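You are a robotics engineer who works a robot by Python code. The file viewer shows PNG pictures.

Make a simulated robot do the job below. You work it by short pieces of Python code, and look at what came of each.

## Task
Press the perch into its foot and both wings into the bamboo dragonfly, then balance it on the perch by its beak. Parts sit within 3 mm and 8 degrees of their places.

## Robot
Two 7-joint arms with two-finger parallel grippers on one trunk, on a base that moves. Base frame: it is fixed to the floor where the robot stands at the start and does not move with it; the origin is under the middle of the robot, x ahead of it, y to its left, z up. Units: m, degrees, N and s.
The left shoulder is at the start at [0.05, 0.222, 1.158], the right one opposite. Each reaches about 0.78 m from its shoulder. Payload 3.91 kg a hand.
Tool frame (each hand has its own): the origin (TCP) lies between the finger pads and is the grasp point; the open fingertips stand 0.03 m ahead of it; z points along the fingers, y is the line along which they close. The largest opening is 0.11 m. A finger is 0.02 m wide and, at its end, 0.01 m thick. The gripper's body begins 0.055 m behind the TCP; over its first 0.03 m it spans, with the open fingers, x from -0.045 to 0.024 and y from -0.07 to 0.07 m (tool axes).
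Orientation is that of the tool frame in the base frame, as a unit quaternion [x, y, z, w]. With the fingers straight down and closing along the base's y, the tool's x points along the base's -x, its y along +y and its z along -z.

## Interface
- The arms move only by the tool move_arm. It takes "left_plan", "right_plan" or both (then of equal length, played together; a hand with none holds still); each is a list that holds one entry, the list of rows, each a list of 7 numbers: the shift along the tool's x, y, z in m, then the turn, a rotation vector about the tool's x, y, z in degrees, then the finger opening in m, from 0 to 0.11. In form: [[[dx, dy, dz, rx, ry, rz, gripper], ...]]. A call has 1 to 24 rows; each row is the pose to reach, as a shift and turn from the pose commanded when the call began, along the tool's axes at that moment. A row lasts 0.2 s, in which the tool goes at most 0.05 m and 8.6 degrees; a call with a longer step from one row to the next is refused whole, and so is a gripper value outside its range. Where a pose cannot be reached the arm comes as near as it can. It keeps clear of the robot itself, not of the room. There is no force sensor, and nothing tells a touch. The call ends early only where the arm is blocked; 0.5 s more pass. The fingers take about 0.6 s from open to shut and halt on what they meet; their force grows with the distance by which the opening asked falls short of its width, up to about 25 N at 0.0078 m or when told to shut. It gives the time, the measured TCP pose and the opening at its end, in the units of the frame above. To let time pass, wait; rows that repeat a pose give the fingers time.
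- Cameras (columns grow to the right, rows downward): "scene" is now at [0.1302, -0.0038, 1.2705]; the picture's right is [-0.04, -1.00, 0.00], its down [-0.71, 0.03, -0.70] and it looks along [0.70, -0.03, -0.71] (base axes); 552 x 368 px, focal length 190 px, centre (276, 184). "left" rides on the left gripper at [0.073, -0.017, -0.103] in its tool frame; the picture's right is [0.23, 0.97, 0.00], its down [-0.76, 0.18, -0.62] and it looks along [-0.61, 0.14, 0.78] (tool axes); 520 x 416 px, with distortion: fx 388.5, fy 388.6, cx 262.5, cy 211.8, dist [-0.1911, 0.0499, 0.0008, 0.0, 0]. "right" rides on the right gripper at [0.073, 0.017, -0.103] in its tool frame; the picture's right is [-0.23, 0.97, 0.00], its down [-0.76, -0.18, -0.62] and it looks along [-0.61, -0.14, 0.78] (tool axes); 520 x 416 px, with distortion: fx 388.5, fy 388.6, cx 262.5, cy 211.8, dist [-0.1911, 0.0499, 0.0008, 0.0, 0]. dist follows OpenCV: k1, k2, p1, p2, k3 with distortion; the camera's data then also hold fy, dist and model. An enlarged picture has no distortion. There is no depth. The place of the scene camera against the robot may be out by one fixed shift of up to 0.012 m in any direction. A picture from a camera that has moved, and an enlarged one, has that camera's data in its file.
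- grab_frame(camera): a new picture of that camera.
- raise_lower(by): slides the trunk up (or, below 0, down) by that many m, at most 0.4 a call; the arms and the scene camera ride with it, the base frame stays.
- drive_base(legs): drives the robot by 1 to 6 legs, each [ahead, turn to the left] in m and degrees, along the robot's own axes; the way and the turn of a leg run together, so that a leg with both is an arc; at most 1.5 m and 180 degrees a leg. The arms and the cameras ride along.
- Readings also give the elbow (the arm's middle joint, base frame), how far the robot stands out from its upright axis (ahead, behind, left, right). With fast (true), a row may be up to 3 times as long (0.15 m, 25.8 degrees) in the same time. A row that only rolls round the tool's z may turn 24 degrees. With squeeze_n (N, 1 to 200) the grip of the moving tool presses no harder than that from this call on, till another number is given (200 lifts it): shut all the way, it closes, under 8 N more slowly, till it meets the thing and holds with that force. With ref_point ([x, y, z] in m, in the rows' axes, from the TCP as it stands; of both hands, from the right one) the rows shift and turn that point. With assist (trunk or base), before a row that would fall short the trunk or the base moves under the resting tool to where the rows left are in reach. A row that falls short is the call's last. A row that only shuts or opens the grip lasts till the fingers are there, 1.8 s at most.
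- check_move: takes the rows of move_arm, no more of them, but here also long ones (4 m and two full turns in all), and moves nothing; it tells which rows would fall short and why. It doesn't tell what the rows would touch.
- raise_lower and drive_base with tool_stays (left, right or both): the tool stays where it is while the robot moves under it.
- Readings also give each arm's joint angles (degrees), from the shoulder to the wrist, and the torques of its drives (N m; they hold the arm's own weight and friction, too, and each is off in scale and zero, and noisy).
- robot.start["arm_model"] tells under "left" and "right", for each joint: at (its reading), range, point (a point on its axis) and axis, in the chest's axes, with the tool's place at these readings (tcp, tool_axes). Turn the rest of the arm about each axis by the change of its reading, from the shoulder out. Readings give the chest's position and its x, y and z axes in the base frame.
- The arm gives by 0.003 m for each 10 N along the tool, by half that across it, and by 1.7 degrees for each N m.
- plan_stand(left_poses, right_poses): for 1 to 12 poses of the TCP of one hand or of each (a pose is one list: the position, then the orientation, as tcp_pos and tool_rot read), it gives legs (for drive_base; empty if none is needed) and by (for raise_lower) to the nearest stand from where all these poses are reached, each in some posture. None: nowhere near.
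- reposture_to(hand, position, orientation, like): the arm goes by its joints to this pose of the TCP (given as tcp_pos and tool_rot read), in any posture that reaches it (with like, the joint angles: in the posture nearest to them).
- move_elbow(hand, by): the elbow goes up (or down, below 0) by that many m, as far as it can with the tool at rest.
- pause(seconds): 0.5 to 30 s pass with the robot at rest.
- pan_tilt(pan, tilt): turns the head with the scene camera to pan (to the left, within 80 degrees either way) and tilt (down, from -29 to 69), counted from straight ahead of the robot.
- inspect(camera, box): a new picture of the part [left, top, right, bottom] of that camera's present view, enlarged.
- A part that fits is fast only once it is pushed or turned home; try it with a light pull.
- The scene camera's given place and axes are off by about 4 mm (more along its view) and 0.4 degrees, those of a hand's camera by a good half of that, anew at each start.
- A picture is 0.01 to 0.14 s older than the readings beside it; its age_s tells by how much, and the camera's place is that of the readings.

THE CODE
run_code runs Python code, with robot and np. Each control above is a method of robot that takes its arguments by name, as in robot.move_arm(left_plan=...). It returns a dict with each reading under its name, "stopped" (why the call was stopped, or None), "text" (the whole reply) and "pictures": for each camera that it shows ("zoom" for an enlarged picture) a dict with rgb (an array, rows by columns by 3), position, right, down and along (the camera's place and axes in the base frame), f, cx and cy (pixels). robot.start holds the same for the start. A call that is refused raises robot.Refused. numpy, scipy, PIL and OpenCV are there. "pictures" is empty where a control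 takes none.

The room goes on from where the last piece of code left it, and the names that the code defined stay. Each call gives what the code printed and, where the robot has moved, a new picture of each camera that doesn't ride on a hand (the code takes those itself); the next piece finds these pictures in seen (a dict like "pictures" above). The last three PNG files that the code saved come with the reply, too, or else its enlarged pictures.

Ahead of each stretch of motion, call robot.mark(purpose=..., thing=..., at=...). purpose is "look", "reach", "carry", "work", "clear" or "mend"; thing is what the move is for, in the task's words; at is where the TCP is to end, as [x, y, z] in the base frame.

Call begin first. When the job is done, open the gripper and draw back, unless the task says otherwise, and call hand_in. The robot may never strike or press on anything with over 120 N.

Request:
begin()

```text
The code runs in /workdir/runs/start0.
t: 0.0
left_tcp_pos: [0.3134, 0.1371, 1.1092]
left_tool_rot: [0.0, 1.0, 0.0, 0.0]
left_gripper_width: 0.11
left_joint angles: [113.1, 44.2, -84.1, 123.9, 116.3, -98.5, 82.5]
left_joint torques: [7.36, -0.74, 4.95, -3.27, -0.05, -0.06, 0.0]
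left_elbow: [0.2572, 0.4161, 1.2493]
right_tcp_pos: [0.2994, -0.1657, 1.0835]
right_tool_rot: [0.0, 1.0, 0.0, -0.001]
right_gripper_width: 0.11
right_joint angles: [89.8, 47.8, -62.4, 130.8, -71.2, 110.6, -93.6]
right_joint torques: [12.1, 0.35, 5.18, -1.21, -0.02, 0.04, -0.03]
right_elbow: [0.2628, -0.4336, 1.1659]
trunk travel left (down, up): [-0.4, 0.082]
robot x, y, heading: [-0.0016, -0.0025, 0.2]
stands out: [0.358, 0.293, 0.477, 0.499]
chest position: [-0.0002, 0.0005, 1.1585]
chest axes: [[1.0, 0.0, 0.0], [0.0, 1.0, 0.0], [0.0, 0.0, 1.0]]
head pan, tilt: [-2.4, 45.4]
at 0 s; pictures: scene
```

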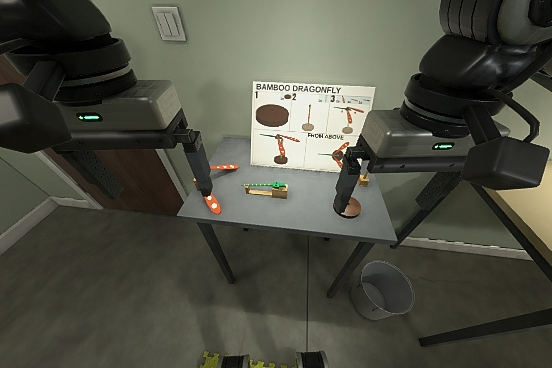

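```python
from PIL import Image
import cv2
print(robot.start.keys())
print(robot.start["arm_model"])
def sv(p,name): Image.fromarray(p['rgb']).save(name)
r=robot.inspect(camera="scene",box=[240,70,390,180]); sv(r['pictures']['zoom'],'a.png')
print({k:v for k,v in r['pictures']['zoom'].items() if k!='rgb'}, r['pictures']['zoom']['rgb'].shape)
r=robot.inspect(camera="scene",box=[170,130,410,260]); sv(r['pictures']['zoom'],'b.png')
L=robot.grab_frame(camera="left")['pictures']['left']; R=robot.grab_frame(camera="right")['pictures']['right']
Image.fromarray(np.hstack([L['rgb'],R['rgb']])).save('c.png')
print({k:v for k,v in L.items() if k!='rgb'})
```

```text
dict_keys(['stopped', 'text', 't', 'left_tcp_pos', 'left_tool_rot', 'left_gripper_width', 'left_joint angles', 'left_joint torques', 'left_elbow', 'right_tcp_pos', 'right_tool_rot', 'right_gripper_width', 'right_joint angles', 'right_joint torques', 'right_elbow', 'trunk travel left (down, up)', 'robot x, y, heading', 'stands out', 'chest position', 'chest axes', 'head pan, tilt', 'pictures', 'arm_model'])
{'left': {'at': [113.06, 44.24, -84.15, 123.93, 116.26, -98.46, 82.51], 'range': [[-66.0, 170.0], [-23.0, 147.0], [-147.0, 147.0], [2.0, 144.0], [-164.0, 164.0], [-115.0, 115.0], [-172.0, 172.0]], 'point': [[0.05, 0.1578, 0.0], [0.05, 0.2222, 0.0], [0.1089, 0.2845, 0.0251], [0.2581, 0.4156, 0.0908], [0.2876, 0.3289, 0.1131], [0.3129, 0.1368, 0.1418], [0.3128, 0.1368, 0.0868]], 'axis': [[0.0, -1.0, 0.0], [-0.3917, 0.0, 0.9201], [-0.6592, -0.6977, -0.2806], [0.4551, -0.0731, -0.8874], [-0.1289, 0.9807, -0.1468], [-0.9915, -0.1301, 0.0008], [0.0009, -0.0002, 1.0]], 'slides': [False, False, False, False, False, False, False], 'tcp': [0.3127, 0.1368, -0.0482], 'tool_axes': [[-1.0, 0.0001, 0.0009], [0.0001, 1.0, 0.0002], [-0.0009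, 0.0002, -1.0]]}, 'right': {'at': [89.85, 47.83, -62.35, 130.81, -71.25, 110.56, -93.62], 'range': [[-66.0, 170.0], [-23.0, 147.0], [-147.0, 147.0], [2.0, 144.0], [-164.0, 164.0], [-115.0, 115.0], [-172.0, 172.0]], 'point': [[0.05, -0.1578, 0.0], [0.05, -0.2222, 0.0], [0.1099, -0.2884, -0.0002], [0.2629, -0.4309, 0.0087], [0.2871, -0.3483, 0.0471], [0.2987, -0.1652, 0.1158], [0.2987, -0.1653, 0.0608]], 'axis': [[0.0, -1.0, 0.0], [-0.0027, 0.0, -1.0], [0.6713, -0.7412, -0.0018], [-0.3415, -0.3115, 0.8867], [0.0591, 0.9345, 0.351], [-0.998, 0.0631, 0.0002], [-0.0003, -0.0002, -1.0]], 'slides': [False, False, False, False, False, False, False], 'tcp': [0.2987, -0.1653, -0.0742], 'tool_axes': [[-1.0, -0.0001, 0.0003], [-0.0001, 1.0, -0.0002], [-0.0003, -0.0002, -1.0]]}}
{'position': array([ 0.1302, -0.0038,  1.2705]), 'right': array([-0.0421, -0.9991,  0.    ]), 'down': array([-0.7118,  0.03  , -0.7017]), 'along': array([ 0.7011, -0.0295, -0.7125]), 'f': 635.4, 'cx': 145.5, 'cy': 381.4, 'age_s': 0.102} (368, 552, 3)
{'position': array([0.24  , 0.1201, 1.2124]), 'right': array([-2.282e-01,  9.737e-01, -5.000e-04]), 'down': array([0.7604, 0.1784, 0.6246]), 'along': array([ 0.6081,  0.1422, -0.781 ]), 'f': 388.5, 'cx': 262.5, 'cy': 211.8, 'fy': 388.6, 'dist': array([-0.1911,  0.0499,  0.0008,  0.    ,  0.    ]), 'model': 'radial', 'age_s': 0.096}
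at 0 s; pictures: a.png, b.png, c.png
```

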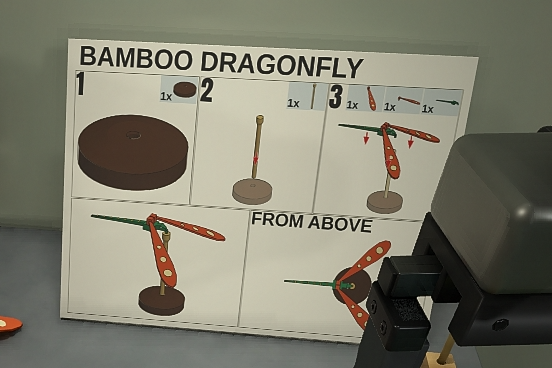

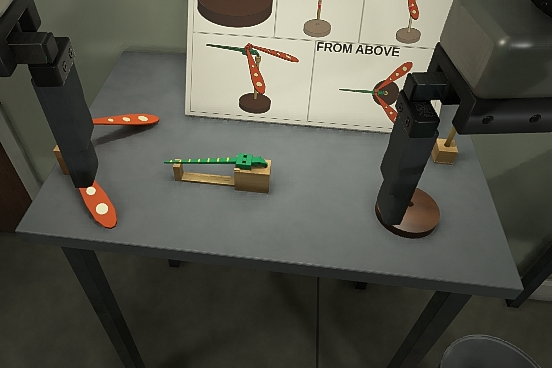

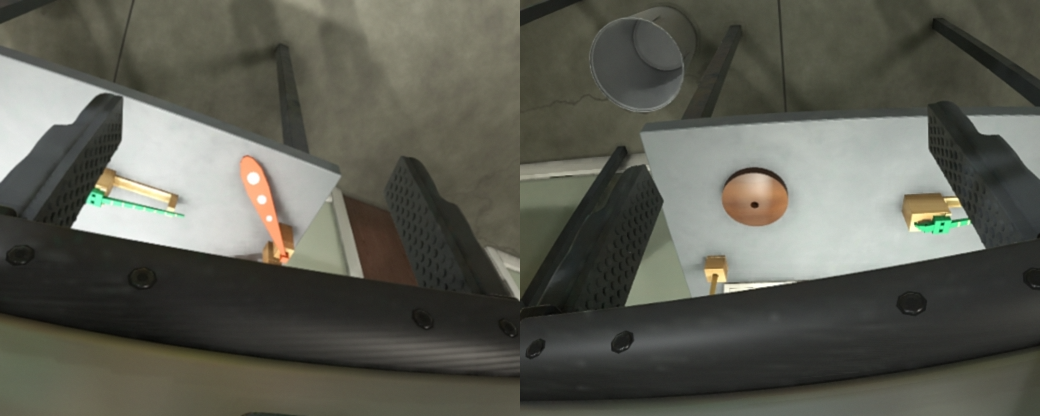

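```python
def Z(cam,box):
    return robot.inspect(camera=cam,box=box)['pictures']['zoom']
def grid(ps,name,cols=2):
    ims=[p['rgb'] if isinstance(p,dict) else p for p in ps]
    h=max(i.shape[0] for i in ims); w=max(i.shape[1] for i in ims)
    rows=(len(ims)+cols-1)//cols
    o=np.zeros((h*rows,w*cols,3),np.uint8)
    for k,i in enumerate(ims):
        o[(k//cols)*h:(k//cols)*h+i.shape[0],(k%cols)*w:(k%cols)*w+i.shape[1]]=i
    Image.fromarray(o).save(name)
a=[Z('scene',b) for b in ([320,90,380,130],[250,125,310,165],[305,130,365,170],[282,90,342,130])]
grid(a,'a.png')
b=[Z('scene',b) for b in ([235,170,295,210],[185,150,245,190],[180,180,240,220],[325,160,400,225])]
grid(b,'b.png')
```

```text
at 0 s; pictures: a.png, b.png
```

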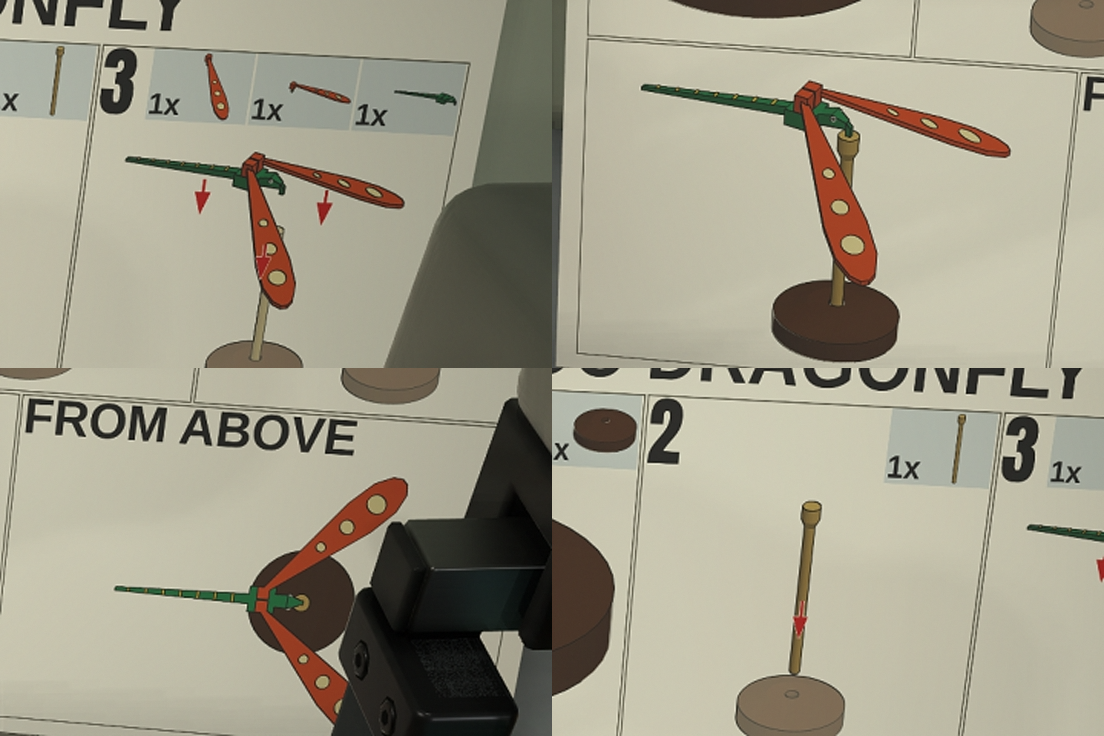

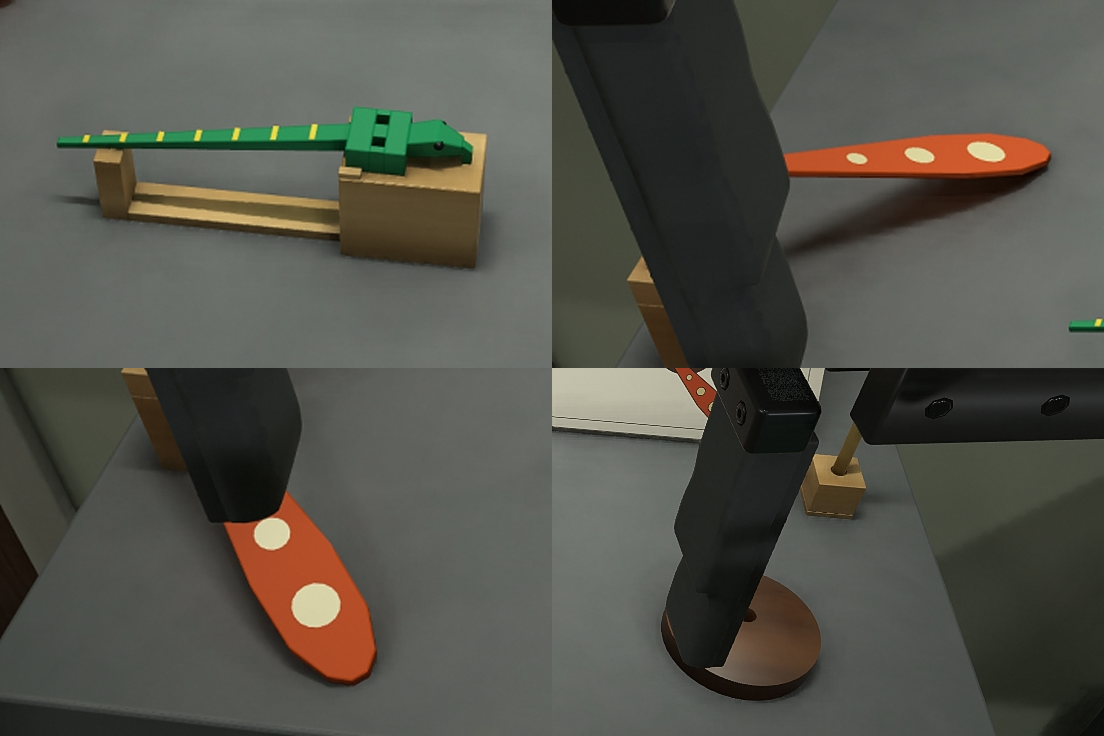

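```python
P={}
P['rf']=Z('right',[190,150,290,230]); P['rp']=Z('right',[150,235,250,315]); P['rb']=Z('right',[370,175,470,255])
P['lb']=Z('left',[80,150,190,238]); P['lw']=Z('left',[210,145,360,265]); P['lw2']=Z('left',[240,205,320,269])
grid([P[k] for k in ['rf','rp','rb','lb','lw','lw2']],'a.png',3)
for k,p in P.items(): print(k,{a:b for a,b in p.items() if a!='rgb'},p['rgb'].shape)
```

```text
rf {'position': array([ 0.2252, -0.1496,  1.1866]), 'right': array([2.252e-01, 9.743e-01, 8.000e-04]), 'down': array([ 0.7611, -0.1765,  0.6241]), 'along': array([ 0.6083, -0.1399, -0.7813]), 'f': 1999.3, 'cx': 377.4, 'cy': 322.6, 'age_s': 0.094} (417, 520, 3)
rp {'position': array([ 0.2252, -0.1496,  1.1866]), 'right': array([2.252e-01, 9.743e-01, 8.000e-04]), 'down': array([ 0.7611, -0.1765,  0.6241]), 'along': array([ 0.6083, -0.1399, -0.7813]), 'f': 1951.6, 'cx': 582.5, 'cy': -116.5, 'age_s': 0.094} (417, 520, 3)
rb {'position': array([ 0.2252, -0.1496,  1.1866]), 'right': array([2.252e-01, 9.743e-01, 8.000e-04]), 'down': array([ 0.7611, -0.1765,  0.6241]), 'along': array([ 0.6083, -0.1399, -0.7813]), 'f': 1816.1, 'cx': -510.2, 'cy': 193.1, 'age_s': 0.094} (417, 520, 3)
lb {'position': array([0.24  , 0.1201, 1.2124]), 'right': array([-2.282e-01,  9.737e-01, -5.000e-04]), 'down': array([0.7604, 0.1784, 0.6246]), 'along': array([ 0.6081,  0.1422, -0.781 ]), 'f': 1701.4, 'cx': 839.9, 'cy': 291.0, 'age_s': 0.096} (417, 520, 3)
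lw {'position': array([0.24  , 0.1201, 1.2124]), 'right': array([-2.282e-01,  9.737e-01, -5.000e-04]), 'down': array([0.7604, 0.1784, 0.6246]), 'along': array([ 0.6081,  0.1422, -0.781 ]), 'f': 1326.6, 'cx': 180.8, 'cy': 232.5, 'age_s': 0.096} (417, 520, 3)
lw2 {'position': array([0.24  , 0.1201, 1.2124]), 'right': array([-2.282e-01,  9.737e-01, -5.000e-04]), 'down': array([0.7604, 0.1784, 0.6246]), 'along': array([ 0.6081,  0.1422, -0.781 ]), 'f': 2507.5, 'cx': 145.7, 'cy': 44.4, 'age_s': 0.096} (417, 520, 3)
at 0 s; pictures: a.png
```

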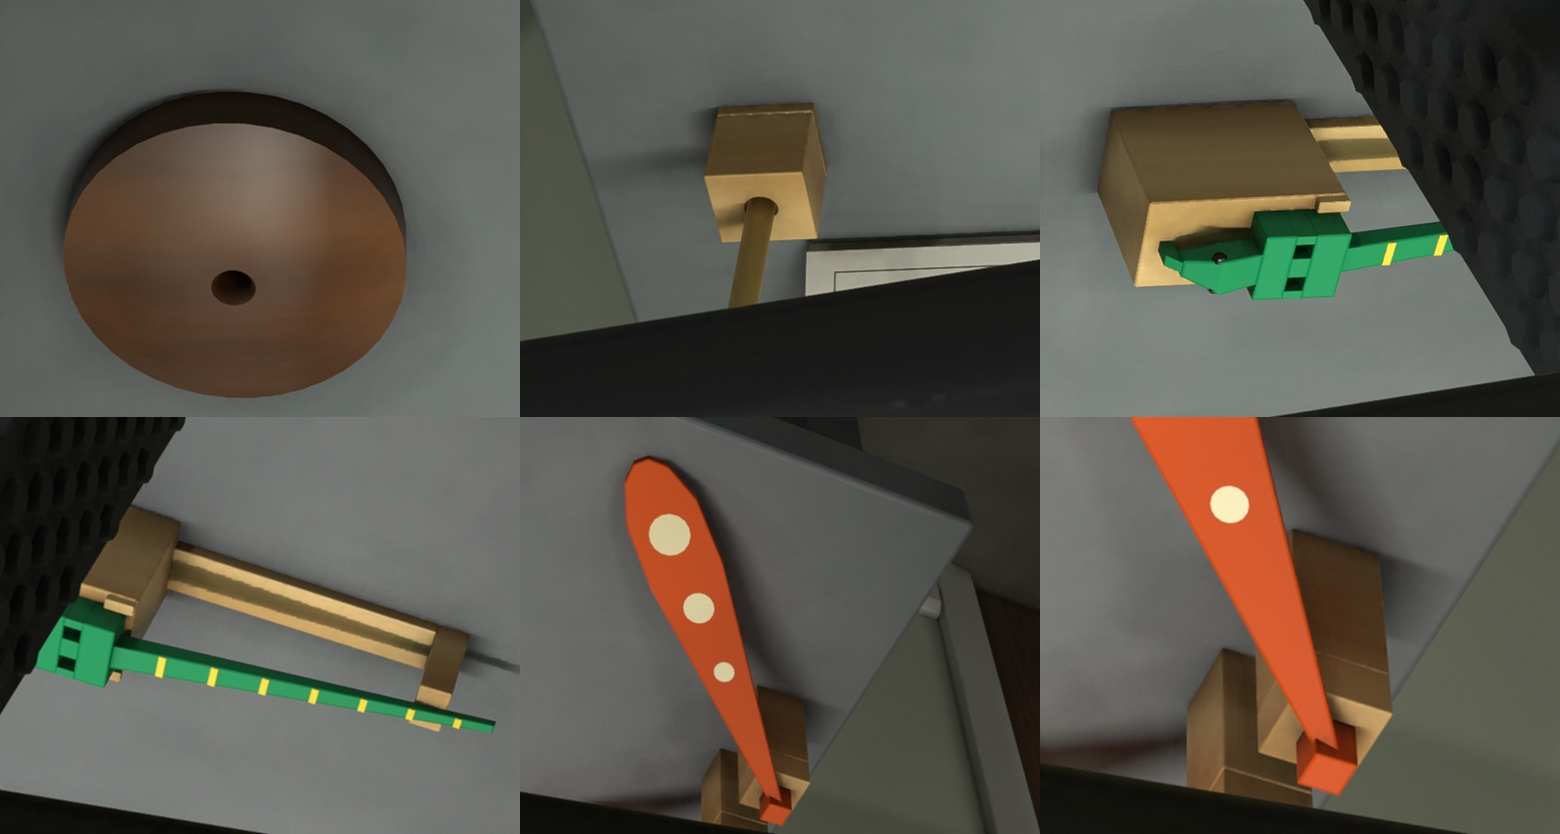

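```python
def ray(p,u,v):
    if 'dist' in p:
        K=np.array([[p['f'],0,p['cx']],[0,p['fy'],p['cy']],[0,0,1.]])
        x,y=cv2.undistortPoints(np.array([[[u,v]]],float),K,np.array(p['dist'],float))[0,0]
    else: x,y=(u-p['cx'])/p['f'],(v-p['cy'])/p['f']
    d=x*p['right']+y*p['down']+p['along']; return np.array(p['position']),d/np.linalg.norm(d)
def tri(*obs):
    A=np.zeros((3,3));b=np.zeros(3);rs=[ray(*o) for o in obs]
    for o,d in rs:
        M=np.eye(3)-np.outer(d,d);A+=M;b+=M@o
    X=np.linalg.solve(A,b)
    return X.round(4),[round(float(np.linalg.norm((np.eye(3)-np.outer(d,d))@(X-o)))*1000,1) for o,d in rs]
def onz(p,u,v,z):
    o,d=ray(p,u,v); return (o+d*(z-o[2])/d[2]).round(4)
def proj(p,X):
    q=np.array(X)-p['position']; z=q@p['along']; x=q@p['right']/z; y=q@p['down']/z
    if 'dist' in p:
        k1,k2,p1,p2,k3=p['dist']; r2=x*x+y*y; s=1+k1*r2+k2*r2*r2
        x,y=x*s+2*p1*x*y+p2*(r2+2*x*x),y*s+p1*(r2+2*y*y)+2*p2*x*y
    return np.stack([p['cx']+p['f']*x,p['cy']+p['f']*y],-1)
sb,sw1,sw2,sf=b
print('hole near',tri((P['rb'],263,251),(P['lb'],72,218)),tri((P['rb'],263,251),(P['lb'],72,218),(sb,379,141)))
print('hole far',tri((P['rb'],255,284),(P['lb'],67,246)),tri((P['rb'],255,284),(P['lb'],67,246),(sb,383,118)))
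print('stripe1',tri((P['rb'],349,254),(P['lb'],161,250)),tri((P['rb'],349,254),(P['lb'],161,250),(sb,314,131)))
print('tail',tri((P['lb'],494,309),(sb,58,141)))
print('foot hole',tri((P['rf'],233,287),(sf,196,247)))
print('perch hole',tri((P['rp'],241,208),(sf,286,101)))
print('wing spot',tri((P['lw'],149,117),(sw2,316,237)),tri((P['lw'],178,191),(sw2,272,166)))
print('cradle corner bottom',tri((P['rb'],72,108),(sb,475,266)), 'top',tri((P['rb'],109,203),(sb,482,192)))
```

```text
hole near (array([ 0.5622, -0.0243,  0.8318]), [1.9, 1.9]) (array([ 0.5617, -0.0237,  0.8301]), [3.5, 0.8, 3.2])
hole far (array([ 0.5727, -0.0261,  0.8322]), [2.1, 2.1]) (array([ 0.5722, -0.0255,  0.8306]), [3.6, 0.9, 3.0])
stripe1 (array([ 0.5711, -0.0015,  0.8286]), [2.1, 2.1]) (array([ 5.707e-01, -8.000e-04,  8.269e-01]), [3.6, 0.9, 3.1])
tail (array([0.5774, 0.093 , 0.8163]), [1.2, 1.2])
foot hole (array([ 0.509 , -0.2531,  0.7908]), [4.1, 4.1])
perch hole (array([ 0.6098, -0.3387,  0.8064]), [3.9, 3.9])
wing spot (array([0.5062, 0.1716, 0.8027]), [2.1, 2.1]) (array([0.5275, 0.1875, 0.8155]), [2.1, 2.1])
cradle corner bottom (array([ 0.5519, -0.0577,  0.7715]), [2.9, 2.9]) top (array([ 0.5512, -0.0586,  0.8137]), [3.3, 3.3])
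at 0 s; pictures: none, as the robot has not moved
```

```python
def up(p,s=2): 
    im=p['rgb'] if isinstance(p,dict) else p
    return cv2.resize(im,None,fx=s,fy=s,interpolation=cv2.INTER_CUBIC)
a=[Z('scene',b) for b in ([268,128,292,144],[325,93,355,113],[326,146,350,162],[338,101,362,117])]
grid(a,'a.png')
c=[Z('left',[262,235,302,267]),Z('right',[400,205,450,245])]
grid(c,'b.png')
S0=robot.grab_frame(camera='scene')['pictures']['scene']
Image.fromarray(up(S0,3)).save('c.png')
```

```text
at 0 s; pictures: a.png, b.png, c.png
```

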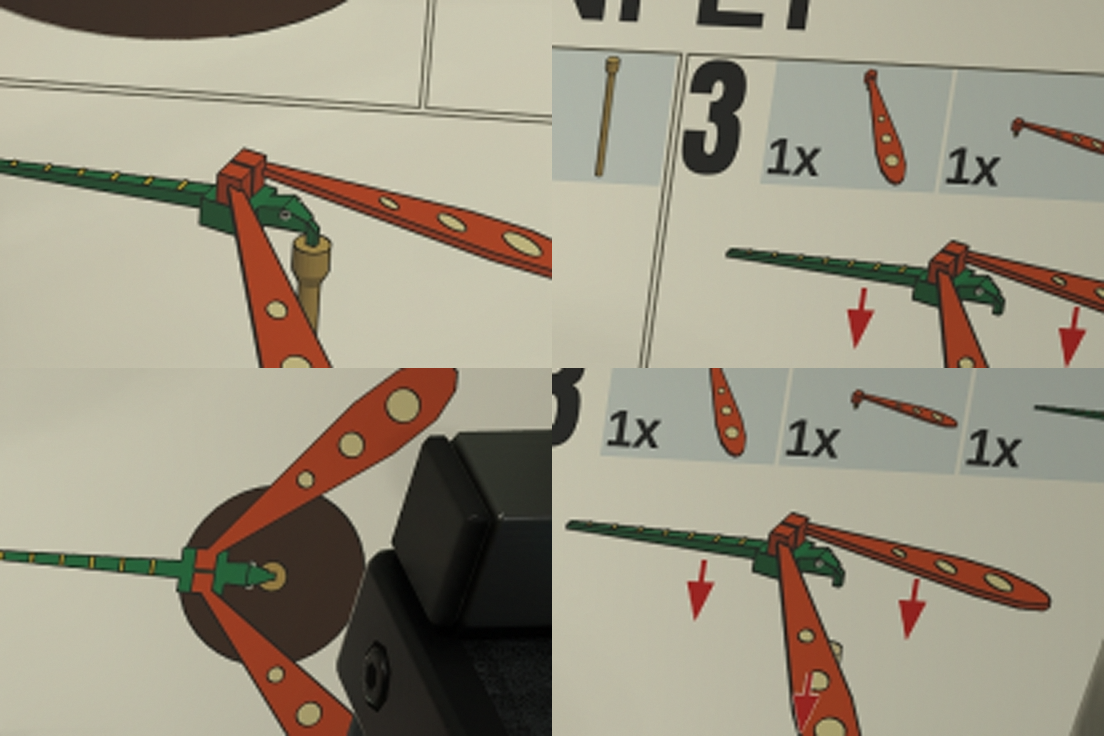

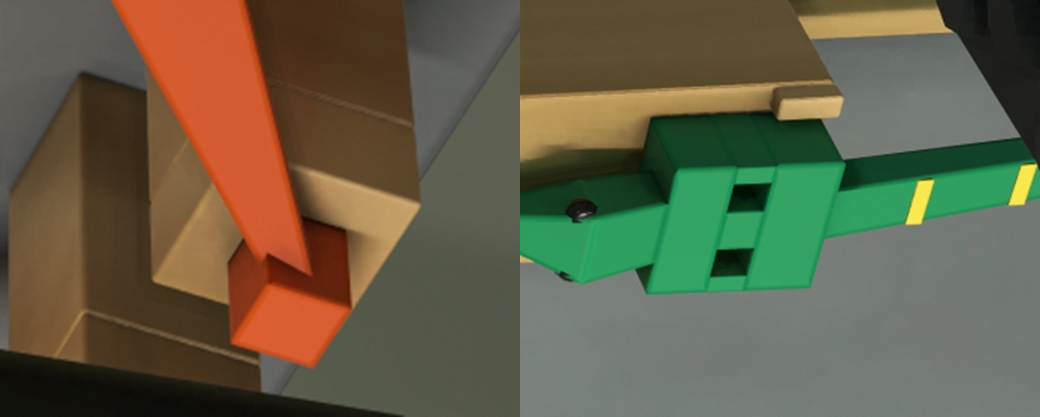

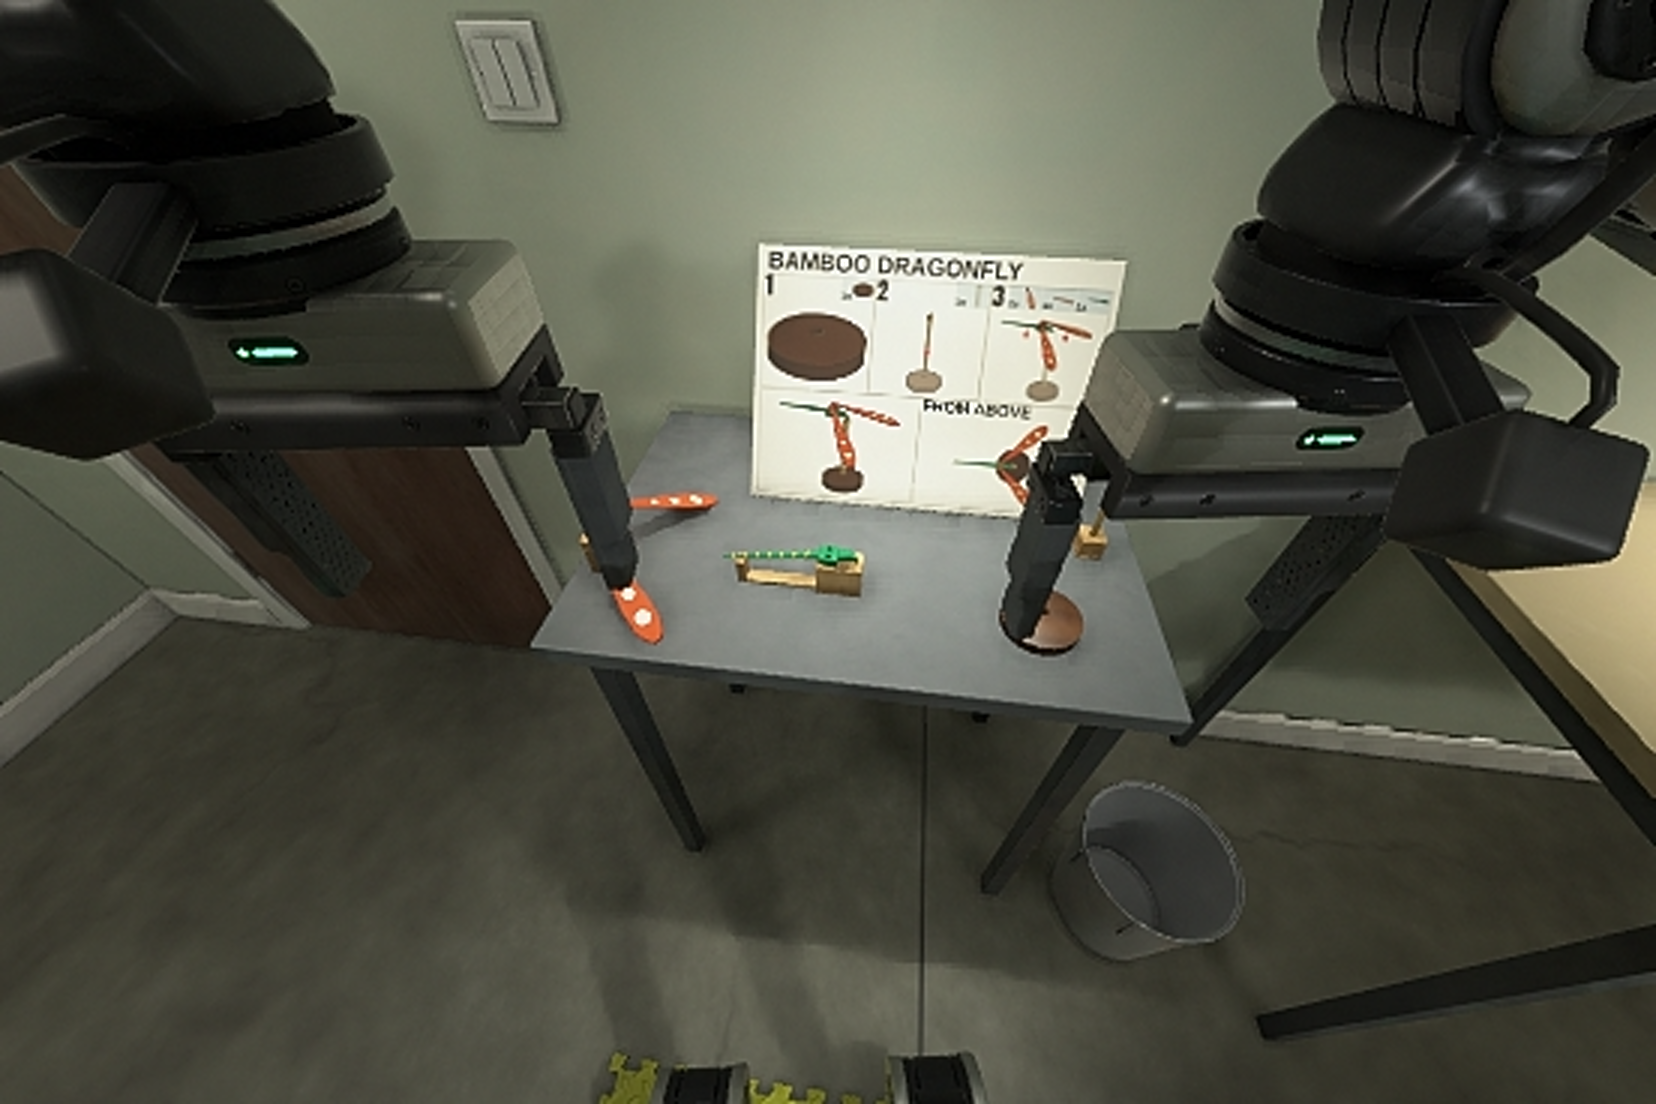

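```python
import pickle
from scipy.spatial.transform import Rotation as Rot
def look(cam,X,w,full=None):
    """zoom about 3D point X, box width w (px of the plain picture)"""
    p=full or robot.grab_frame(camera=cam)['pictures'][cam]
    u,v=proj(p,X); H,W=p['rgb'].shape[:2]; h=w*H/W
    l=float(np.clip(u-w/2,0,W-w)); t=float(np.clip(v-h/2,0,H-h))
    z=Z(cam,[int(round(l)),int(round(t)),int(round(l+w)),int(round(t+h))]); z['cam']=cam; return z
V={}
V['s0_body']=look('scene',[0.567,-0.015,0.82],40); V['s0_tail']=look('scene',[0.572,0.05,0.82],40)
V['s0_w1']=look('scene',[0.51,0.175,0.805],40); V['s0_w2']=look('scene',[0.65,0.16,0.82],40)
V['s0_foot']=look('scene',[0.509,-0.253,0.79],40); V['s0_ph']=look('scene',[0.61,-0.339,0.81],40)
V['l0_body']=look('left',[0.567,0.0,0.83],70); V['l0_tail']=look('left',[0.572,0.06,0.82],70)
V['l0_w1']=look('left',[0.52,0.18,0.81],90); V['l0_root']=look('left',[0.56,0.215,0.83],70)
V['r0_body']=look('right',[0.567,-0.025,0.82],80); V['r0_foot']=look('right',[0.509,-0.253,0.79],80); V['r0_ph']=look('right',[0.61,-0.339,0.80],70)
zt=0.772
for n,(u,v) in dict(tl_near=(532/3,646/3),tr_near=(1191/3,722/3),tl_far=(672/3,412/3),sheet_bl=(752/3,495/3),sheet_b=(1020/3,517/3)).items(): print(n,onz(S0,u,v,zt))
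for u,v in [(758/3,243/3),(1127/3,261/3)]:
    o,d=ray(S0,u,v)
    for x in (0.70,0.72,0.74,0.76): print((o+d*(x-o[0])/d[0]).round(3),end=' ')
    print()
print(tri((P['rp'],286,252),(sf,267,80)))
for z in (0.80,0.81): print('w2 tip',onz(sw1,497,155,z), onz(sw1,434,152,z))
print('w1 tip',tri((P['lw'],124,41),(sw2,352,314)))
for z in (0.835,0.84,0.845): print('cube top',[onz(c[0],u,v,z) for u,v in [(272,286),(349,307),(313,367),(231,344)]])
grid([V[k] for k in V],'a.png',4)
r=robot.check_move(right_plan=[[[0,0,0,0,0,0,0.11]]]);print(r['text'])
```

```text
tl_near [0.4946 0.2938 0.772 ]
tr_near [ 0.38   -0.3591  0.772 ]
tl_far [0.9494 0.2147 0.772 ]
sheet_bl [0.734  0.0744 0.772 ]
sheet_b [ 0.6743 -0.2779  0.772 ]
[0.7   0.036 1.097] [0.72  0.038 1.091] [0.74  0.039 1.085] [0.76  0.041 1.079] 
[ 0.7   -0.315  1.077] [ 0.72  -0.326  1.07 ] [ 0.74  -0.337  1.063] [ 0.76  -0.348  1.057] 
(array([ 0.6194, -0.327 ,  0.8165]), [4.2, 4.2])
w2 tip [0.6909 0.1138 0.8   ] [0.6939 0.1402 0.8   ]
w2 tip [0.679  0.1113 0.81  ] [0.6819 0.1371 0.81  ]
w1 tip (array([0.4823, 0.1573, 0.7921]), [2.8, 2.8])
cube top [array([0.6049, 0.2344, 0.835 ]), array([0.6061, 0.2432, 0.835 ]), array([0.6158, 0.2419, 0.835 ]), array([0.6144, 0.2324, 0.835 ])]
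cube top [array([0.6001, 0.2329, 0.84  ]), array([0.6012, 0.2416, 0.84  ]), array([0.6108, 0.2403, 0.84  ]), array([0.6094, 0.2309, 0.84  ])]
cube top [array([0.5952, 0.2314, 0.845 ]), array([0.5964, 0.24  , 0.845 ]), array([0.6058, 0.2387, 0.845 ]), array([0.6045, 0.2294, 0.845 ])]
every row is in reach
at 0 s; pictures: scene
```

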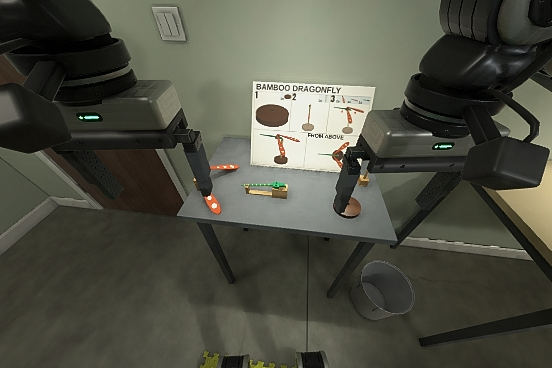

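```python
f=[Z('left',[40,80,150,168]),Z('left',[370,140,480,228]),Z('right',[70,150,180,238]),Z('right',[390,90,500,178]),Z('scene',[80,160,140,210]),Z('scene',[400,170,460,215])]
grid(f,'a.png',3)
grid([V[k] for k in V],'b.png',4)
print(list(V))
```

```text
['s0_body', 's0_tail', 's0_w1', 's0_w2', 's0_foot', 's0_ph', 'l0_body', 'l0_tail', 'l0_w1', 'l0_root', 'r0_body', 'r0_foot', 'r0_ph']
at 0 s; pictures: a.png
```

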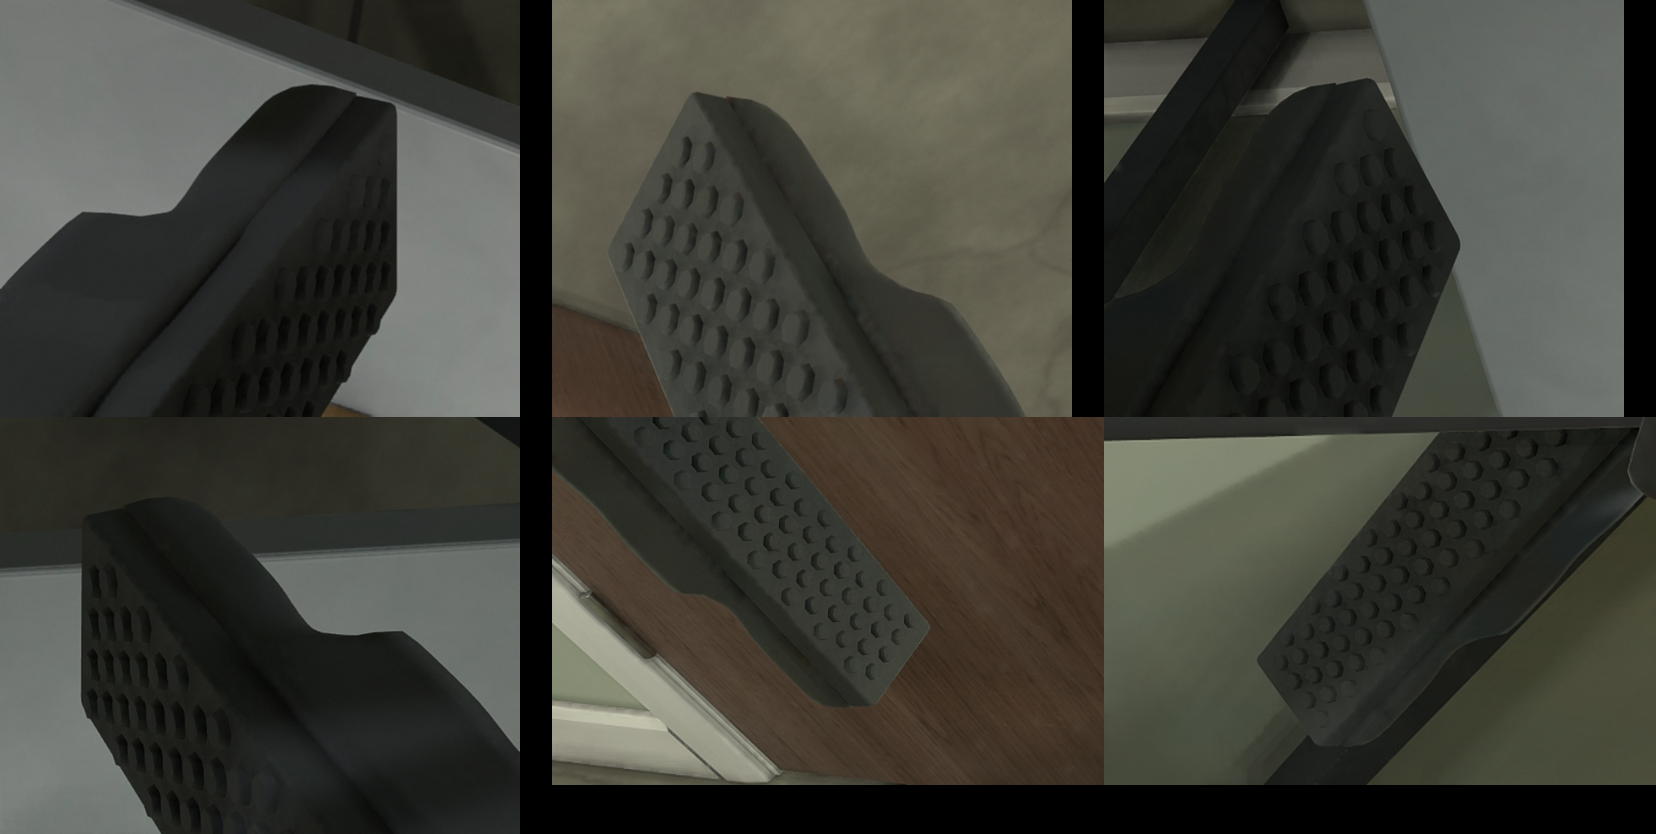

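```python
st=robot.start
def pose(r,h): return np.array(r[h+'_tcp_pos']),Rot.from_quat(r[h+'_tool_rot'])
def ony(p,u,v,r,h,y):
    t,R=pose(r,h); o,d=ray(p,u,v); o=R.inv().apply(o-t); d=R.inv().apply(d)
    return (o+d*(y-o[1])/d[1]).round(4)
print(ony(f[0],396,103,st,'left',-0.055),ony(f[0],396,292,st,'left',-0.055))
print(ony(f[1],695-552,92,st,'left',0.055),ony(f[1],608-552,251,st,'left',0.055))
print(ony(f[2],1373-1104,79,st,'right',-0.055),ony(f[2],1461-1104,245,st,'right',-0.055))
print(ony(f[3],83,516-417,st,'right',0.055),ony(f[3],81,705-417,st,'right',0.055))
print(ony(f[4],878-552,704-417,st,'left',0.055),ony(f[4],930-552,627-417,st,'left',0.055))
print(ony(f[5],1311-1104,744-417,st,'right',-0.055),ony(f[5],1257-1104,660-417,st,'right',-0.055))
print(st['left_tcp_pos'],st['left_tool_rot'],st['right_tool_rot'])
for h,p in (('left',f[0]),('right',f[2])):
    t,R=pose(st,h); print(h,R.inv().apply(p['position']-t),R.inv().apply([p['right'],p['down'],p['along']]))
```

```text
[ 0.011  -0.055   0.0301] [-0.0079 -0.055   0.0301]
[0.0112 0.055  0.0294] [-0.0079  0.055   0.0298]
[ 0.0092 -0.055   0.0265] [-0.0098 -0.055   0.0264]
[0.0105 0.055  0.0254] [-0.0085  0.055   0.0252]
[0.0188 0.055  0.0243] [0.0009 0.055  0.0239]
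[ 0.0125 -0.055   0.0347] [-0.0058 -0.055   0.0335]
[0.3134, 0.1371, 1.1092] [0.0, 1.0, 0.0, 0.0] [0.0, 1.0, 0.0, -0.001]
left [ 0.0734 -0.017  -0.1032] [[ 2.282e-01  9.737e-01  5.000e-04]
 [-7.604e-01  1.784e-01 -6.246e-01]
 [-6.081e-01  1.422e-01  7.810e-01]]
right [ 0.07440605  0.0161     -0.10295139] [[-0.22519795  0.9743     -0.0012504 ]
 [-0.75985028 -0.1765     -0.62562095]
 [-0.60986138 -0.1399      0.78008184]]
at 0 s; pictures: none, as the robot has not moved
```

```python
def Rdown(yaw,tilt_y=0,tilt_x=0):
    """fingers down, turned by yaw about base z; then turned about the tool's y, x"""
    return Rot.from_euler('z',yaw,degrees=True)*Rot.from_quat([0,1,0,0])*Rot.from_euler('YX',[tilt_y,tilt_x],degrees=True)
def PQ(p,R): return [float(x) for x in p]+[float(x) for x in R.as_quat()]
r=robot.plan_stand(left_poses=[PQ([0.60,0.235,0.865],Rdown(-5)),PQ([0.64,0.23,0.865],Rdown(-5)),PQ([0.572,-0.025,0.865],Rdown(-5)),PQ([0.64,0.23,0.95],Rdown(-5))],
 right_poses=[PQ([0.61,-0.339,0.93],Rdown(0)),PQ([0.61,-0.339,1.0],Rdown(0)),PQ([0.509,-0.253,0.93],Rdown(0)),PQ([0.57,0.0,0.85],Rdown(85))])
print(r['text'])
ks=list(V)
grid([V[k] for k in ks[:6]],'a.png',3); grid([V[k] for k in ks[6:10]],'b.png',2); grid([V[k] for k in ks[10:]],'c.png',3)
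```

```text
legs: [[0.15, 0.0]]
by: 0.0
at 0 s; pictures: scene, a.png, b.png, c.png
```

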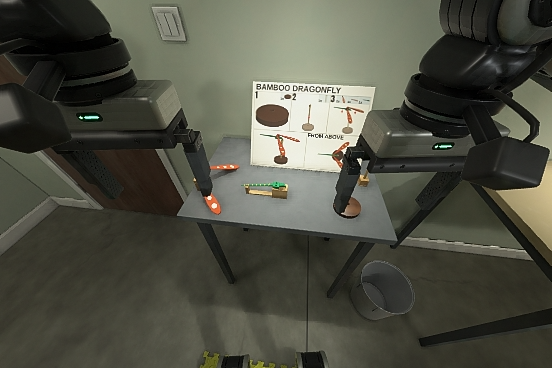

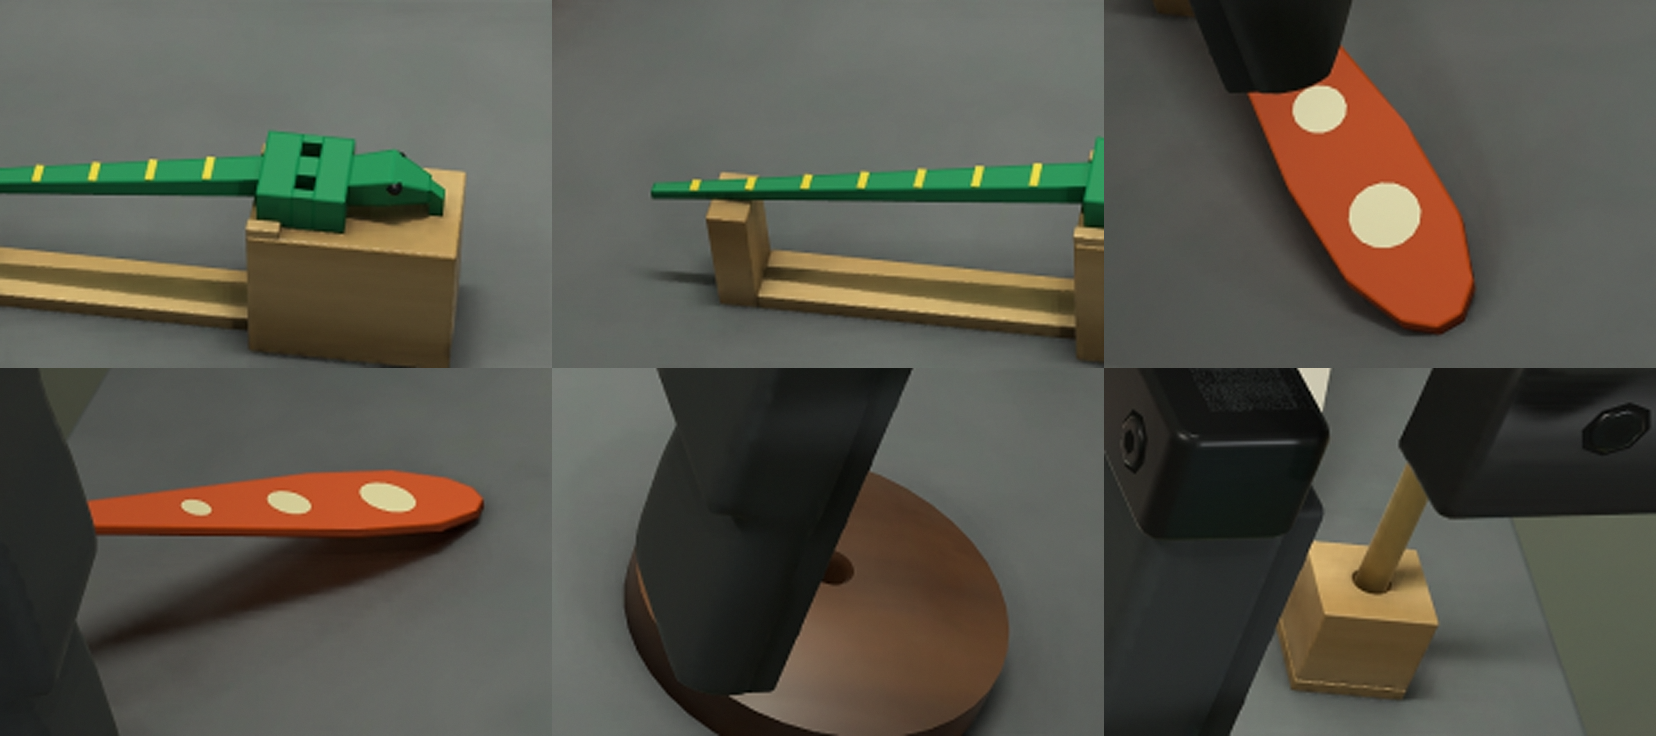

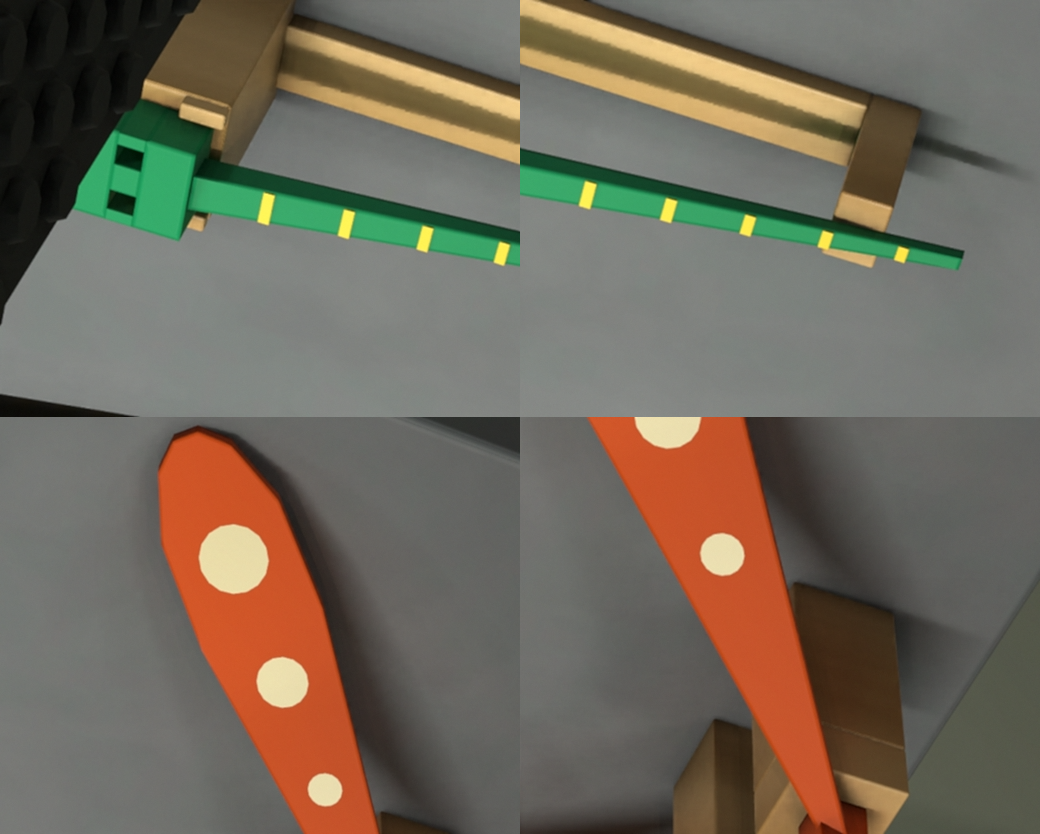

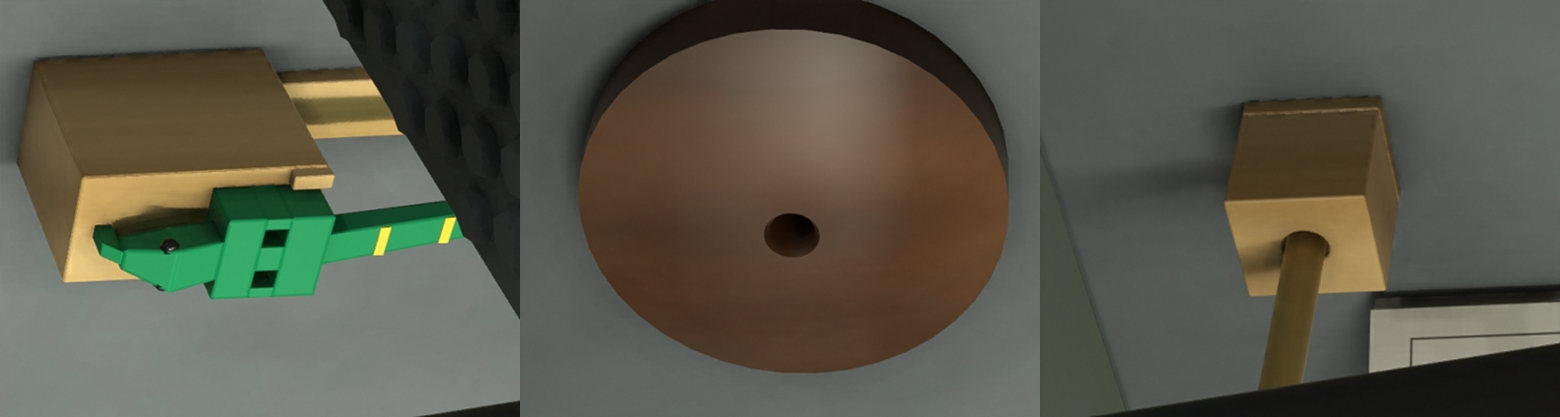

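```python
print('leg R',onz(S0,330,296,0),'leg L',onz(S0,232,283,0),'bin',onz(S0,375,318,0),onz(S0,385,312,0.28),onz(S0,365,290,0.28))
for z in (0.05,0.15,0.25): print('wheel',onz(S0,222,356,z),onz(S0,325,351,z))
V['s0_tl']=look('scene',[0.4946,0.2938,0.772],40); V['s0_tr']=look('scene',[0.38,-0.359,0.772],40)
V['l0_tl']=look('left',[0.4946,0.2938,0.772],70); V['r0_tr']=look('right',[0.38,-0.359,0.772],70)
V['l0_cube']=c[0]; V['r0_thorax']=c[1]
grid([V['s0_tl'],V['s0_tr'],V['l0_tl'],V['r0_tr'],Z('scene',[180,300,360,368])],'a.png',3)
```

```text
leg R [ 0.434  -0.3376  0.    ] leg L [0.5305 0.2526 0.    ] bin [ 0.3163 -0.5605  0.    ] [ 0.2949 -0.4907  0.28  ] [ 0.385  -0.4353  0.28  ]
wheel [0.1921 0.2513 0.05  ] [ 0.1892 -0.2433  0.05  ]
wheel [0.187  0.2304 0.15  ] [ 0.1844 -0.2237  0.15  ]
wheel [0.182  0.2095 0.25  ] [ 0.1795 -0.2041  0.25  ]
at 0 s; pictures: a.png
```

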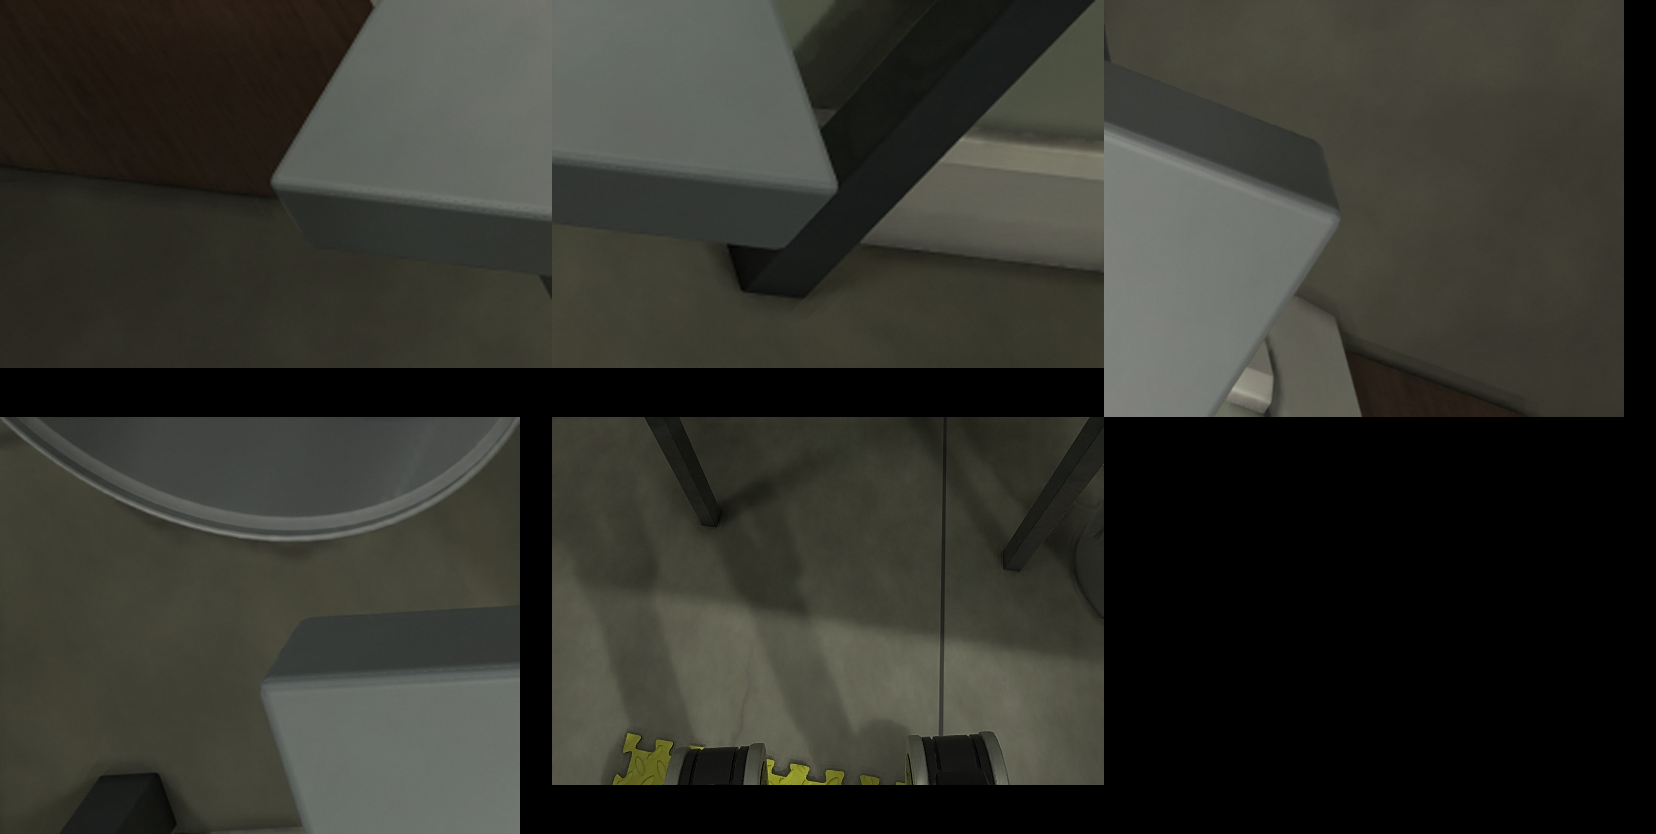

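```python
robot.mark(purpose="reach",thing="perch",at=[0.44,-0.166,1.084])
r=robot.drive_base(legs=[[0.14,0]]); print(r['text']); last=r
L=robot.grab_frame(camera="left")['pictures']['left']; R=robot.grab_frame(camera="right")['pictures']['right']
grid([L,R],'a.png')
```

```text
t: 1.2
left_tcp_pos: [0.457, 0.137, 1.1096]
left_tool_rot: [0.0, 1.0, 0.0, -0.003]
left_gripper_width: 0.11
left_joint angles: [113.0, 44.2, -84.2, 123.9, 116.3, -98.5, 82.5]
left_joint torques: [7.27, -1.15, 4.93, -3.2, 0.15, -0.05, -0.03]
left_elbow: [0.4023, 0.414, 1.2479]
right_tcp_pos: [0.4411, -0.1661, 1.0825]
right_tool_rot: [0.001, 1.0, 0.0, -0.002]
right_gripper_width: 0.11
right_joint angles: [89.8, 47.8, -62.4, 130.7, -71.2, 110.6, -93.7]
right_joint torques: [12.02, 0.16, 5.29, -0.95, 0.06, 0.06, -0.04]
right_elbow: [0.4038, -0.4291, 1.1668]
trunk travel left (down, up): [-0.4, 0.082]
robot x, y, heading: [0.1418, 0.0012, -0.1]
stands out: [0.36, 0.293, 0.477, 0.5]
chest position: [0.1441, 0.0012, 1.1579]
chest axes: [[1.0, -0.0019, -0.0024], [0.0019, 1.0, 0.0001], [0.0024, -0.0001, 1.0]]
head pan, tilt: [-2.4, 45.5]
at 1 s; pictures: scene, a.png
```

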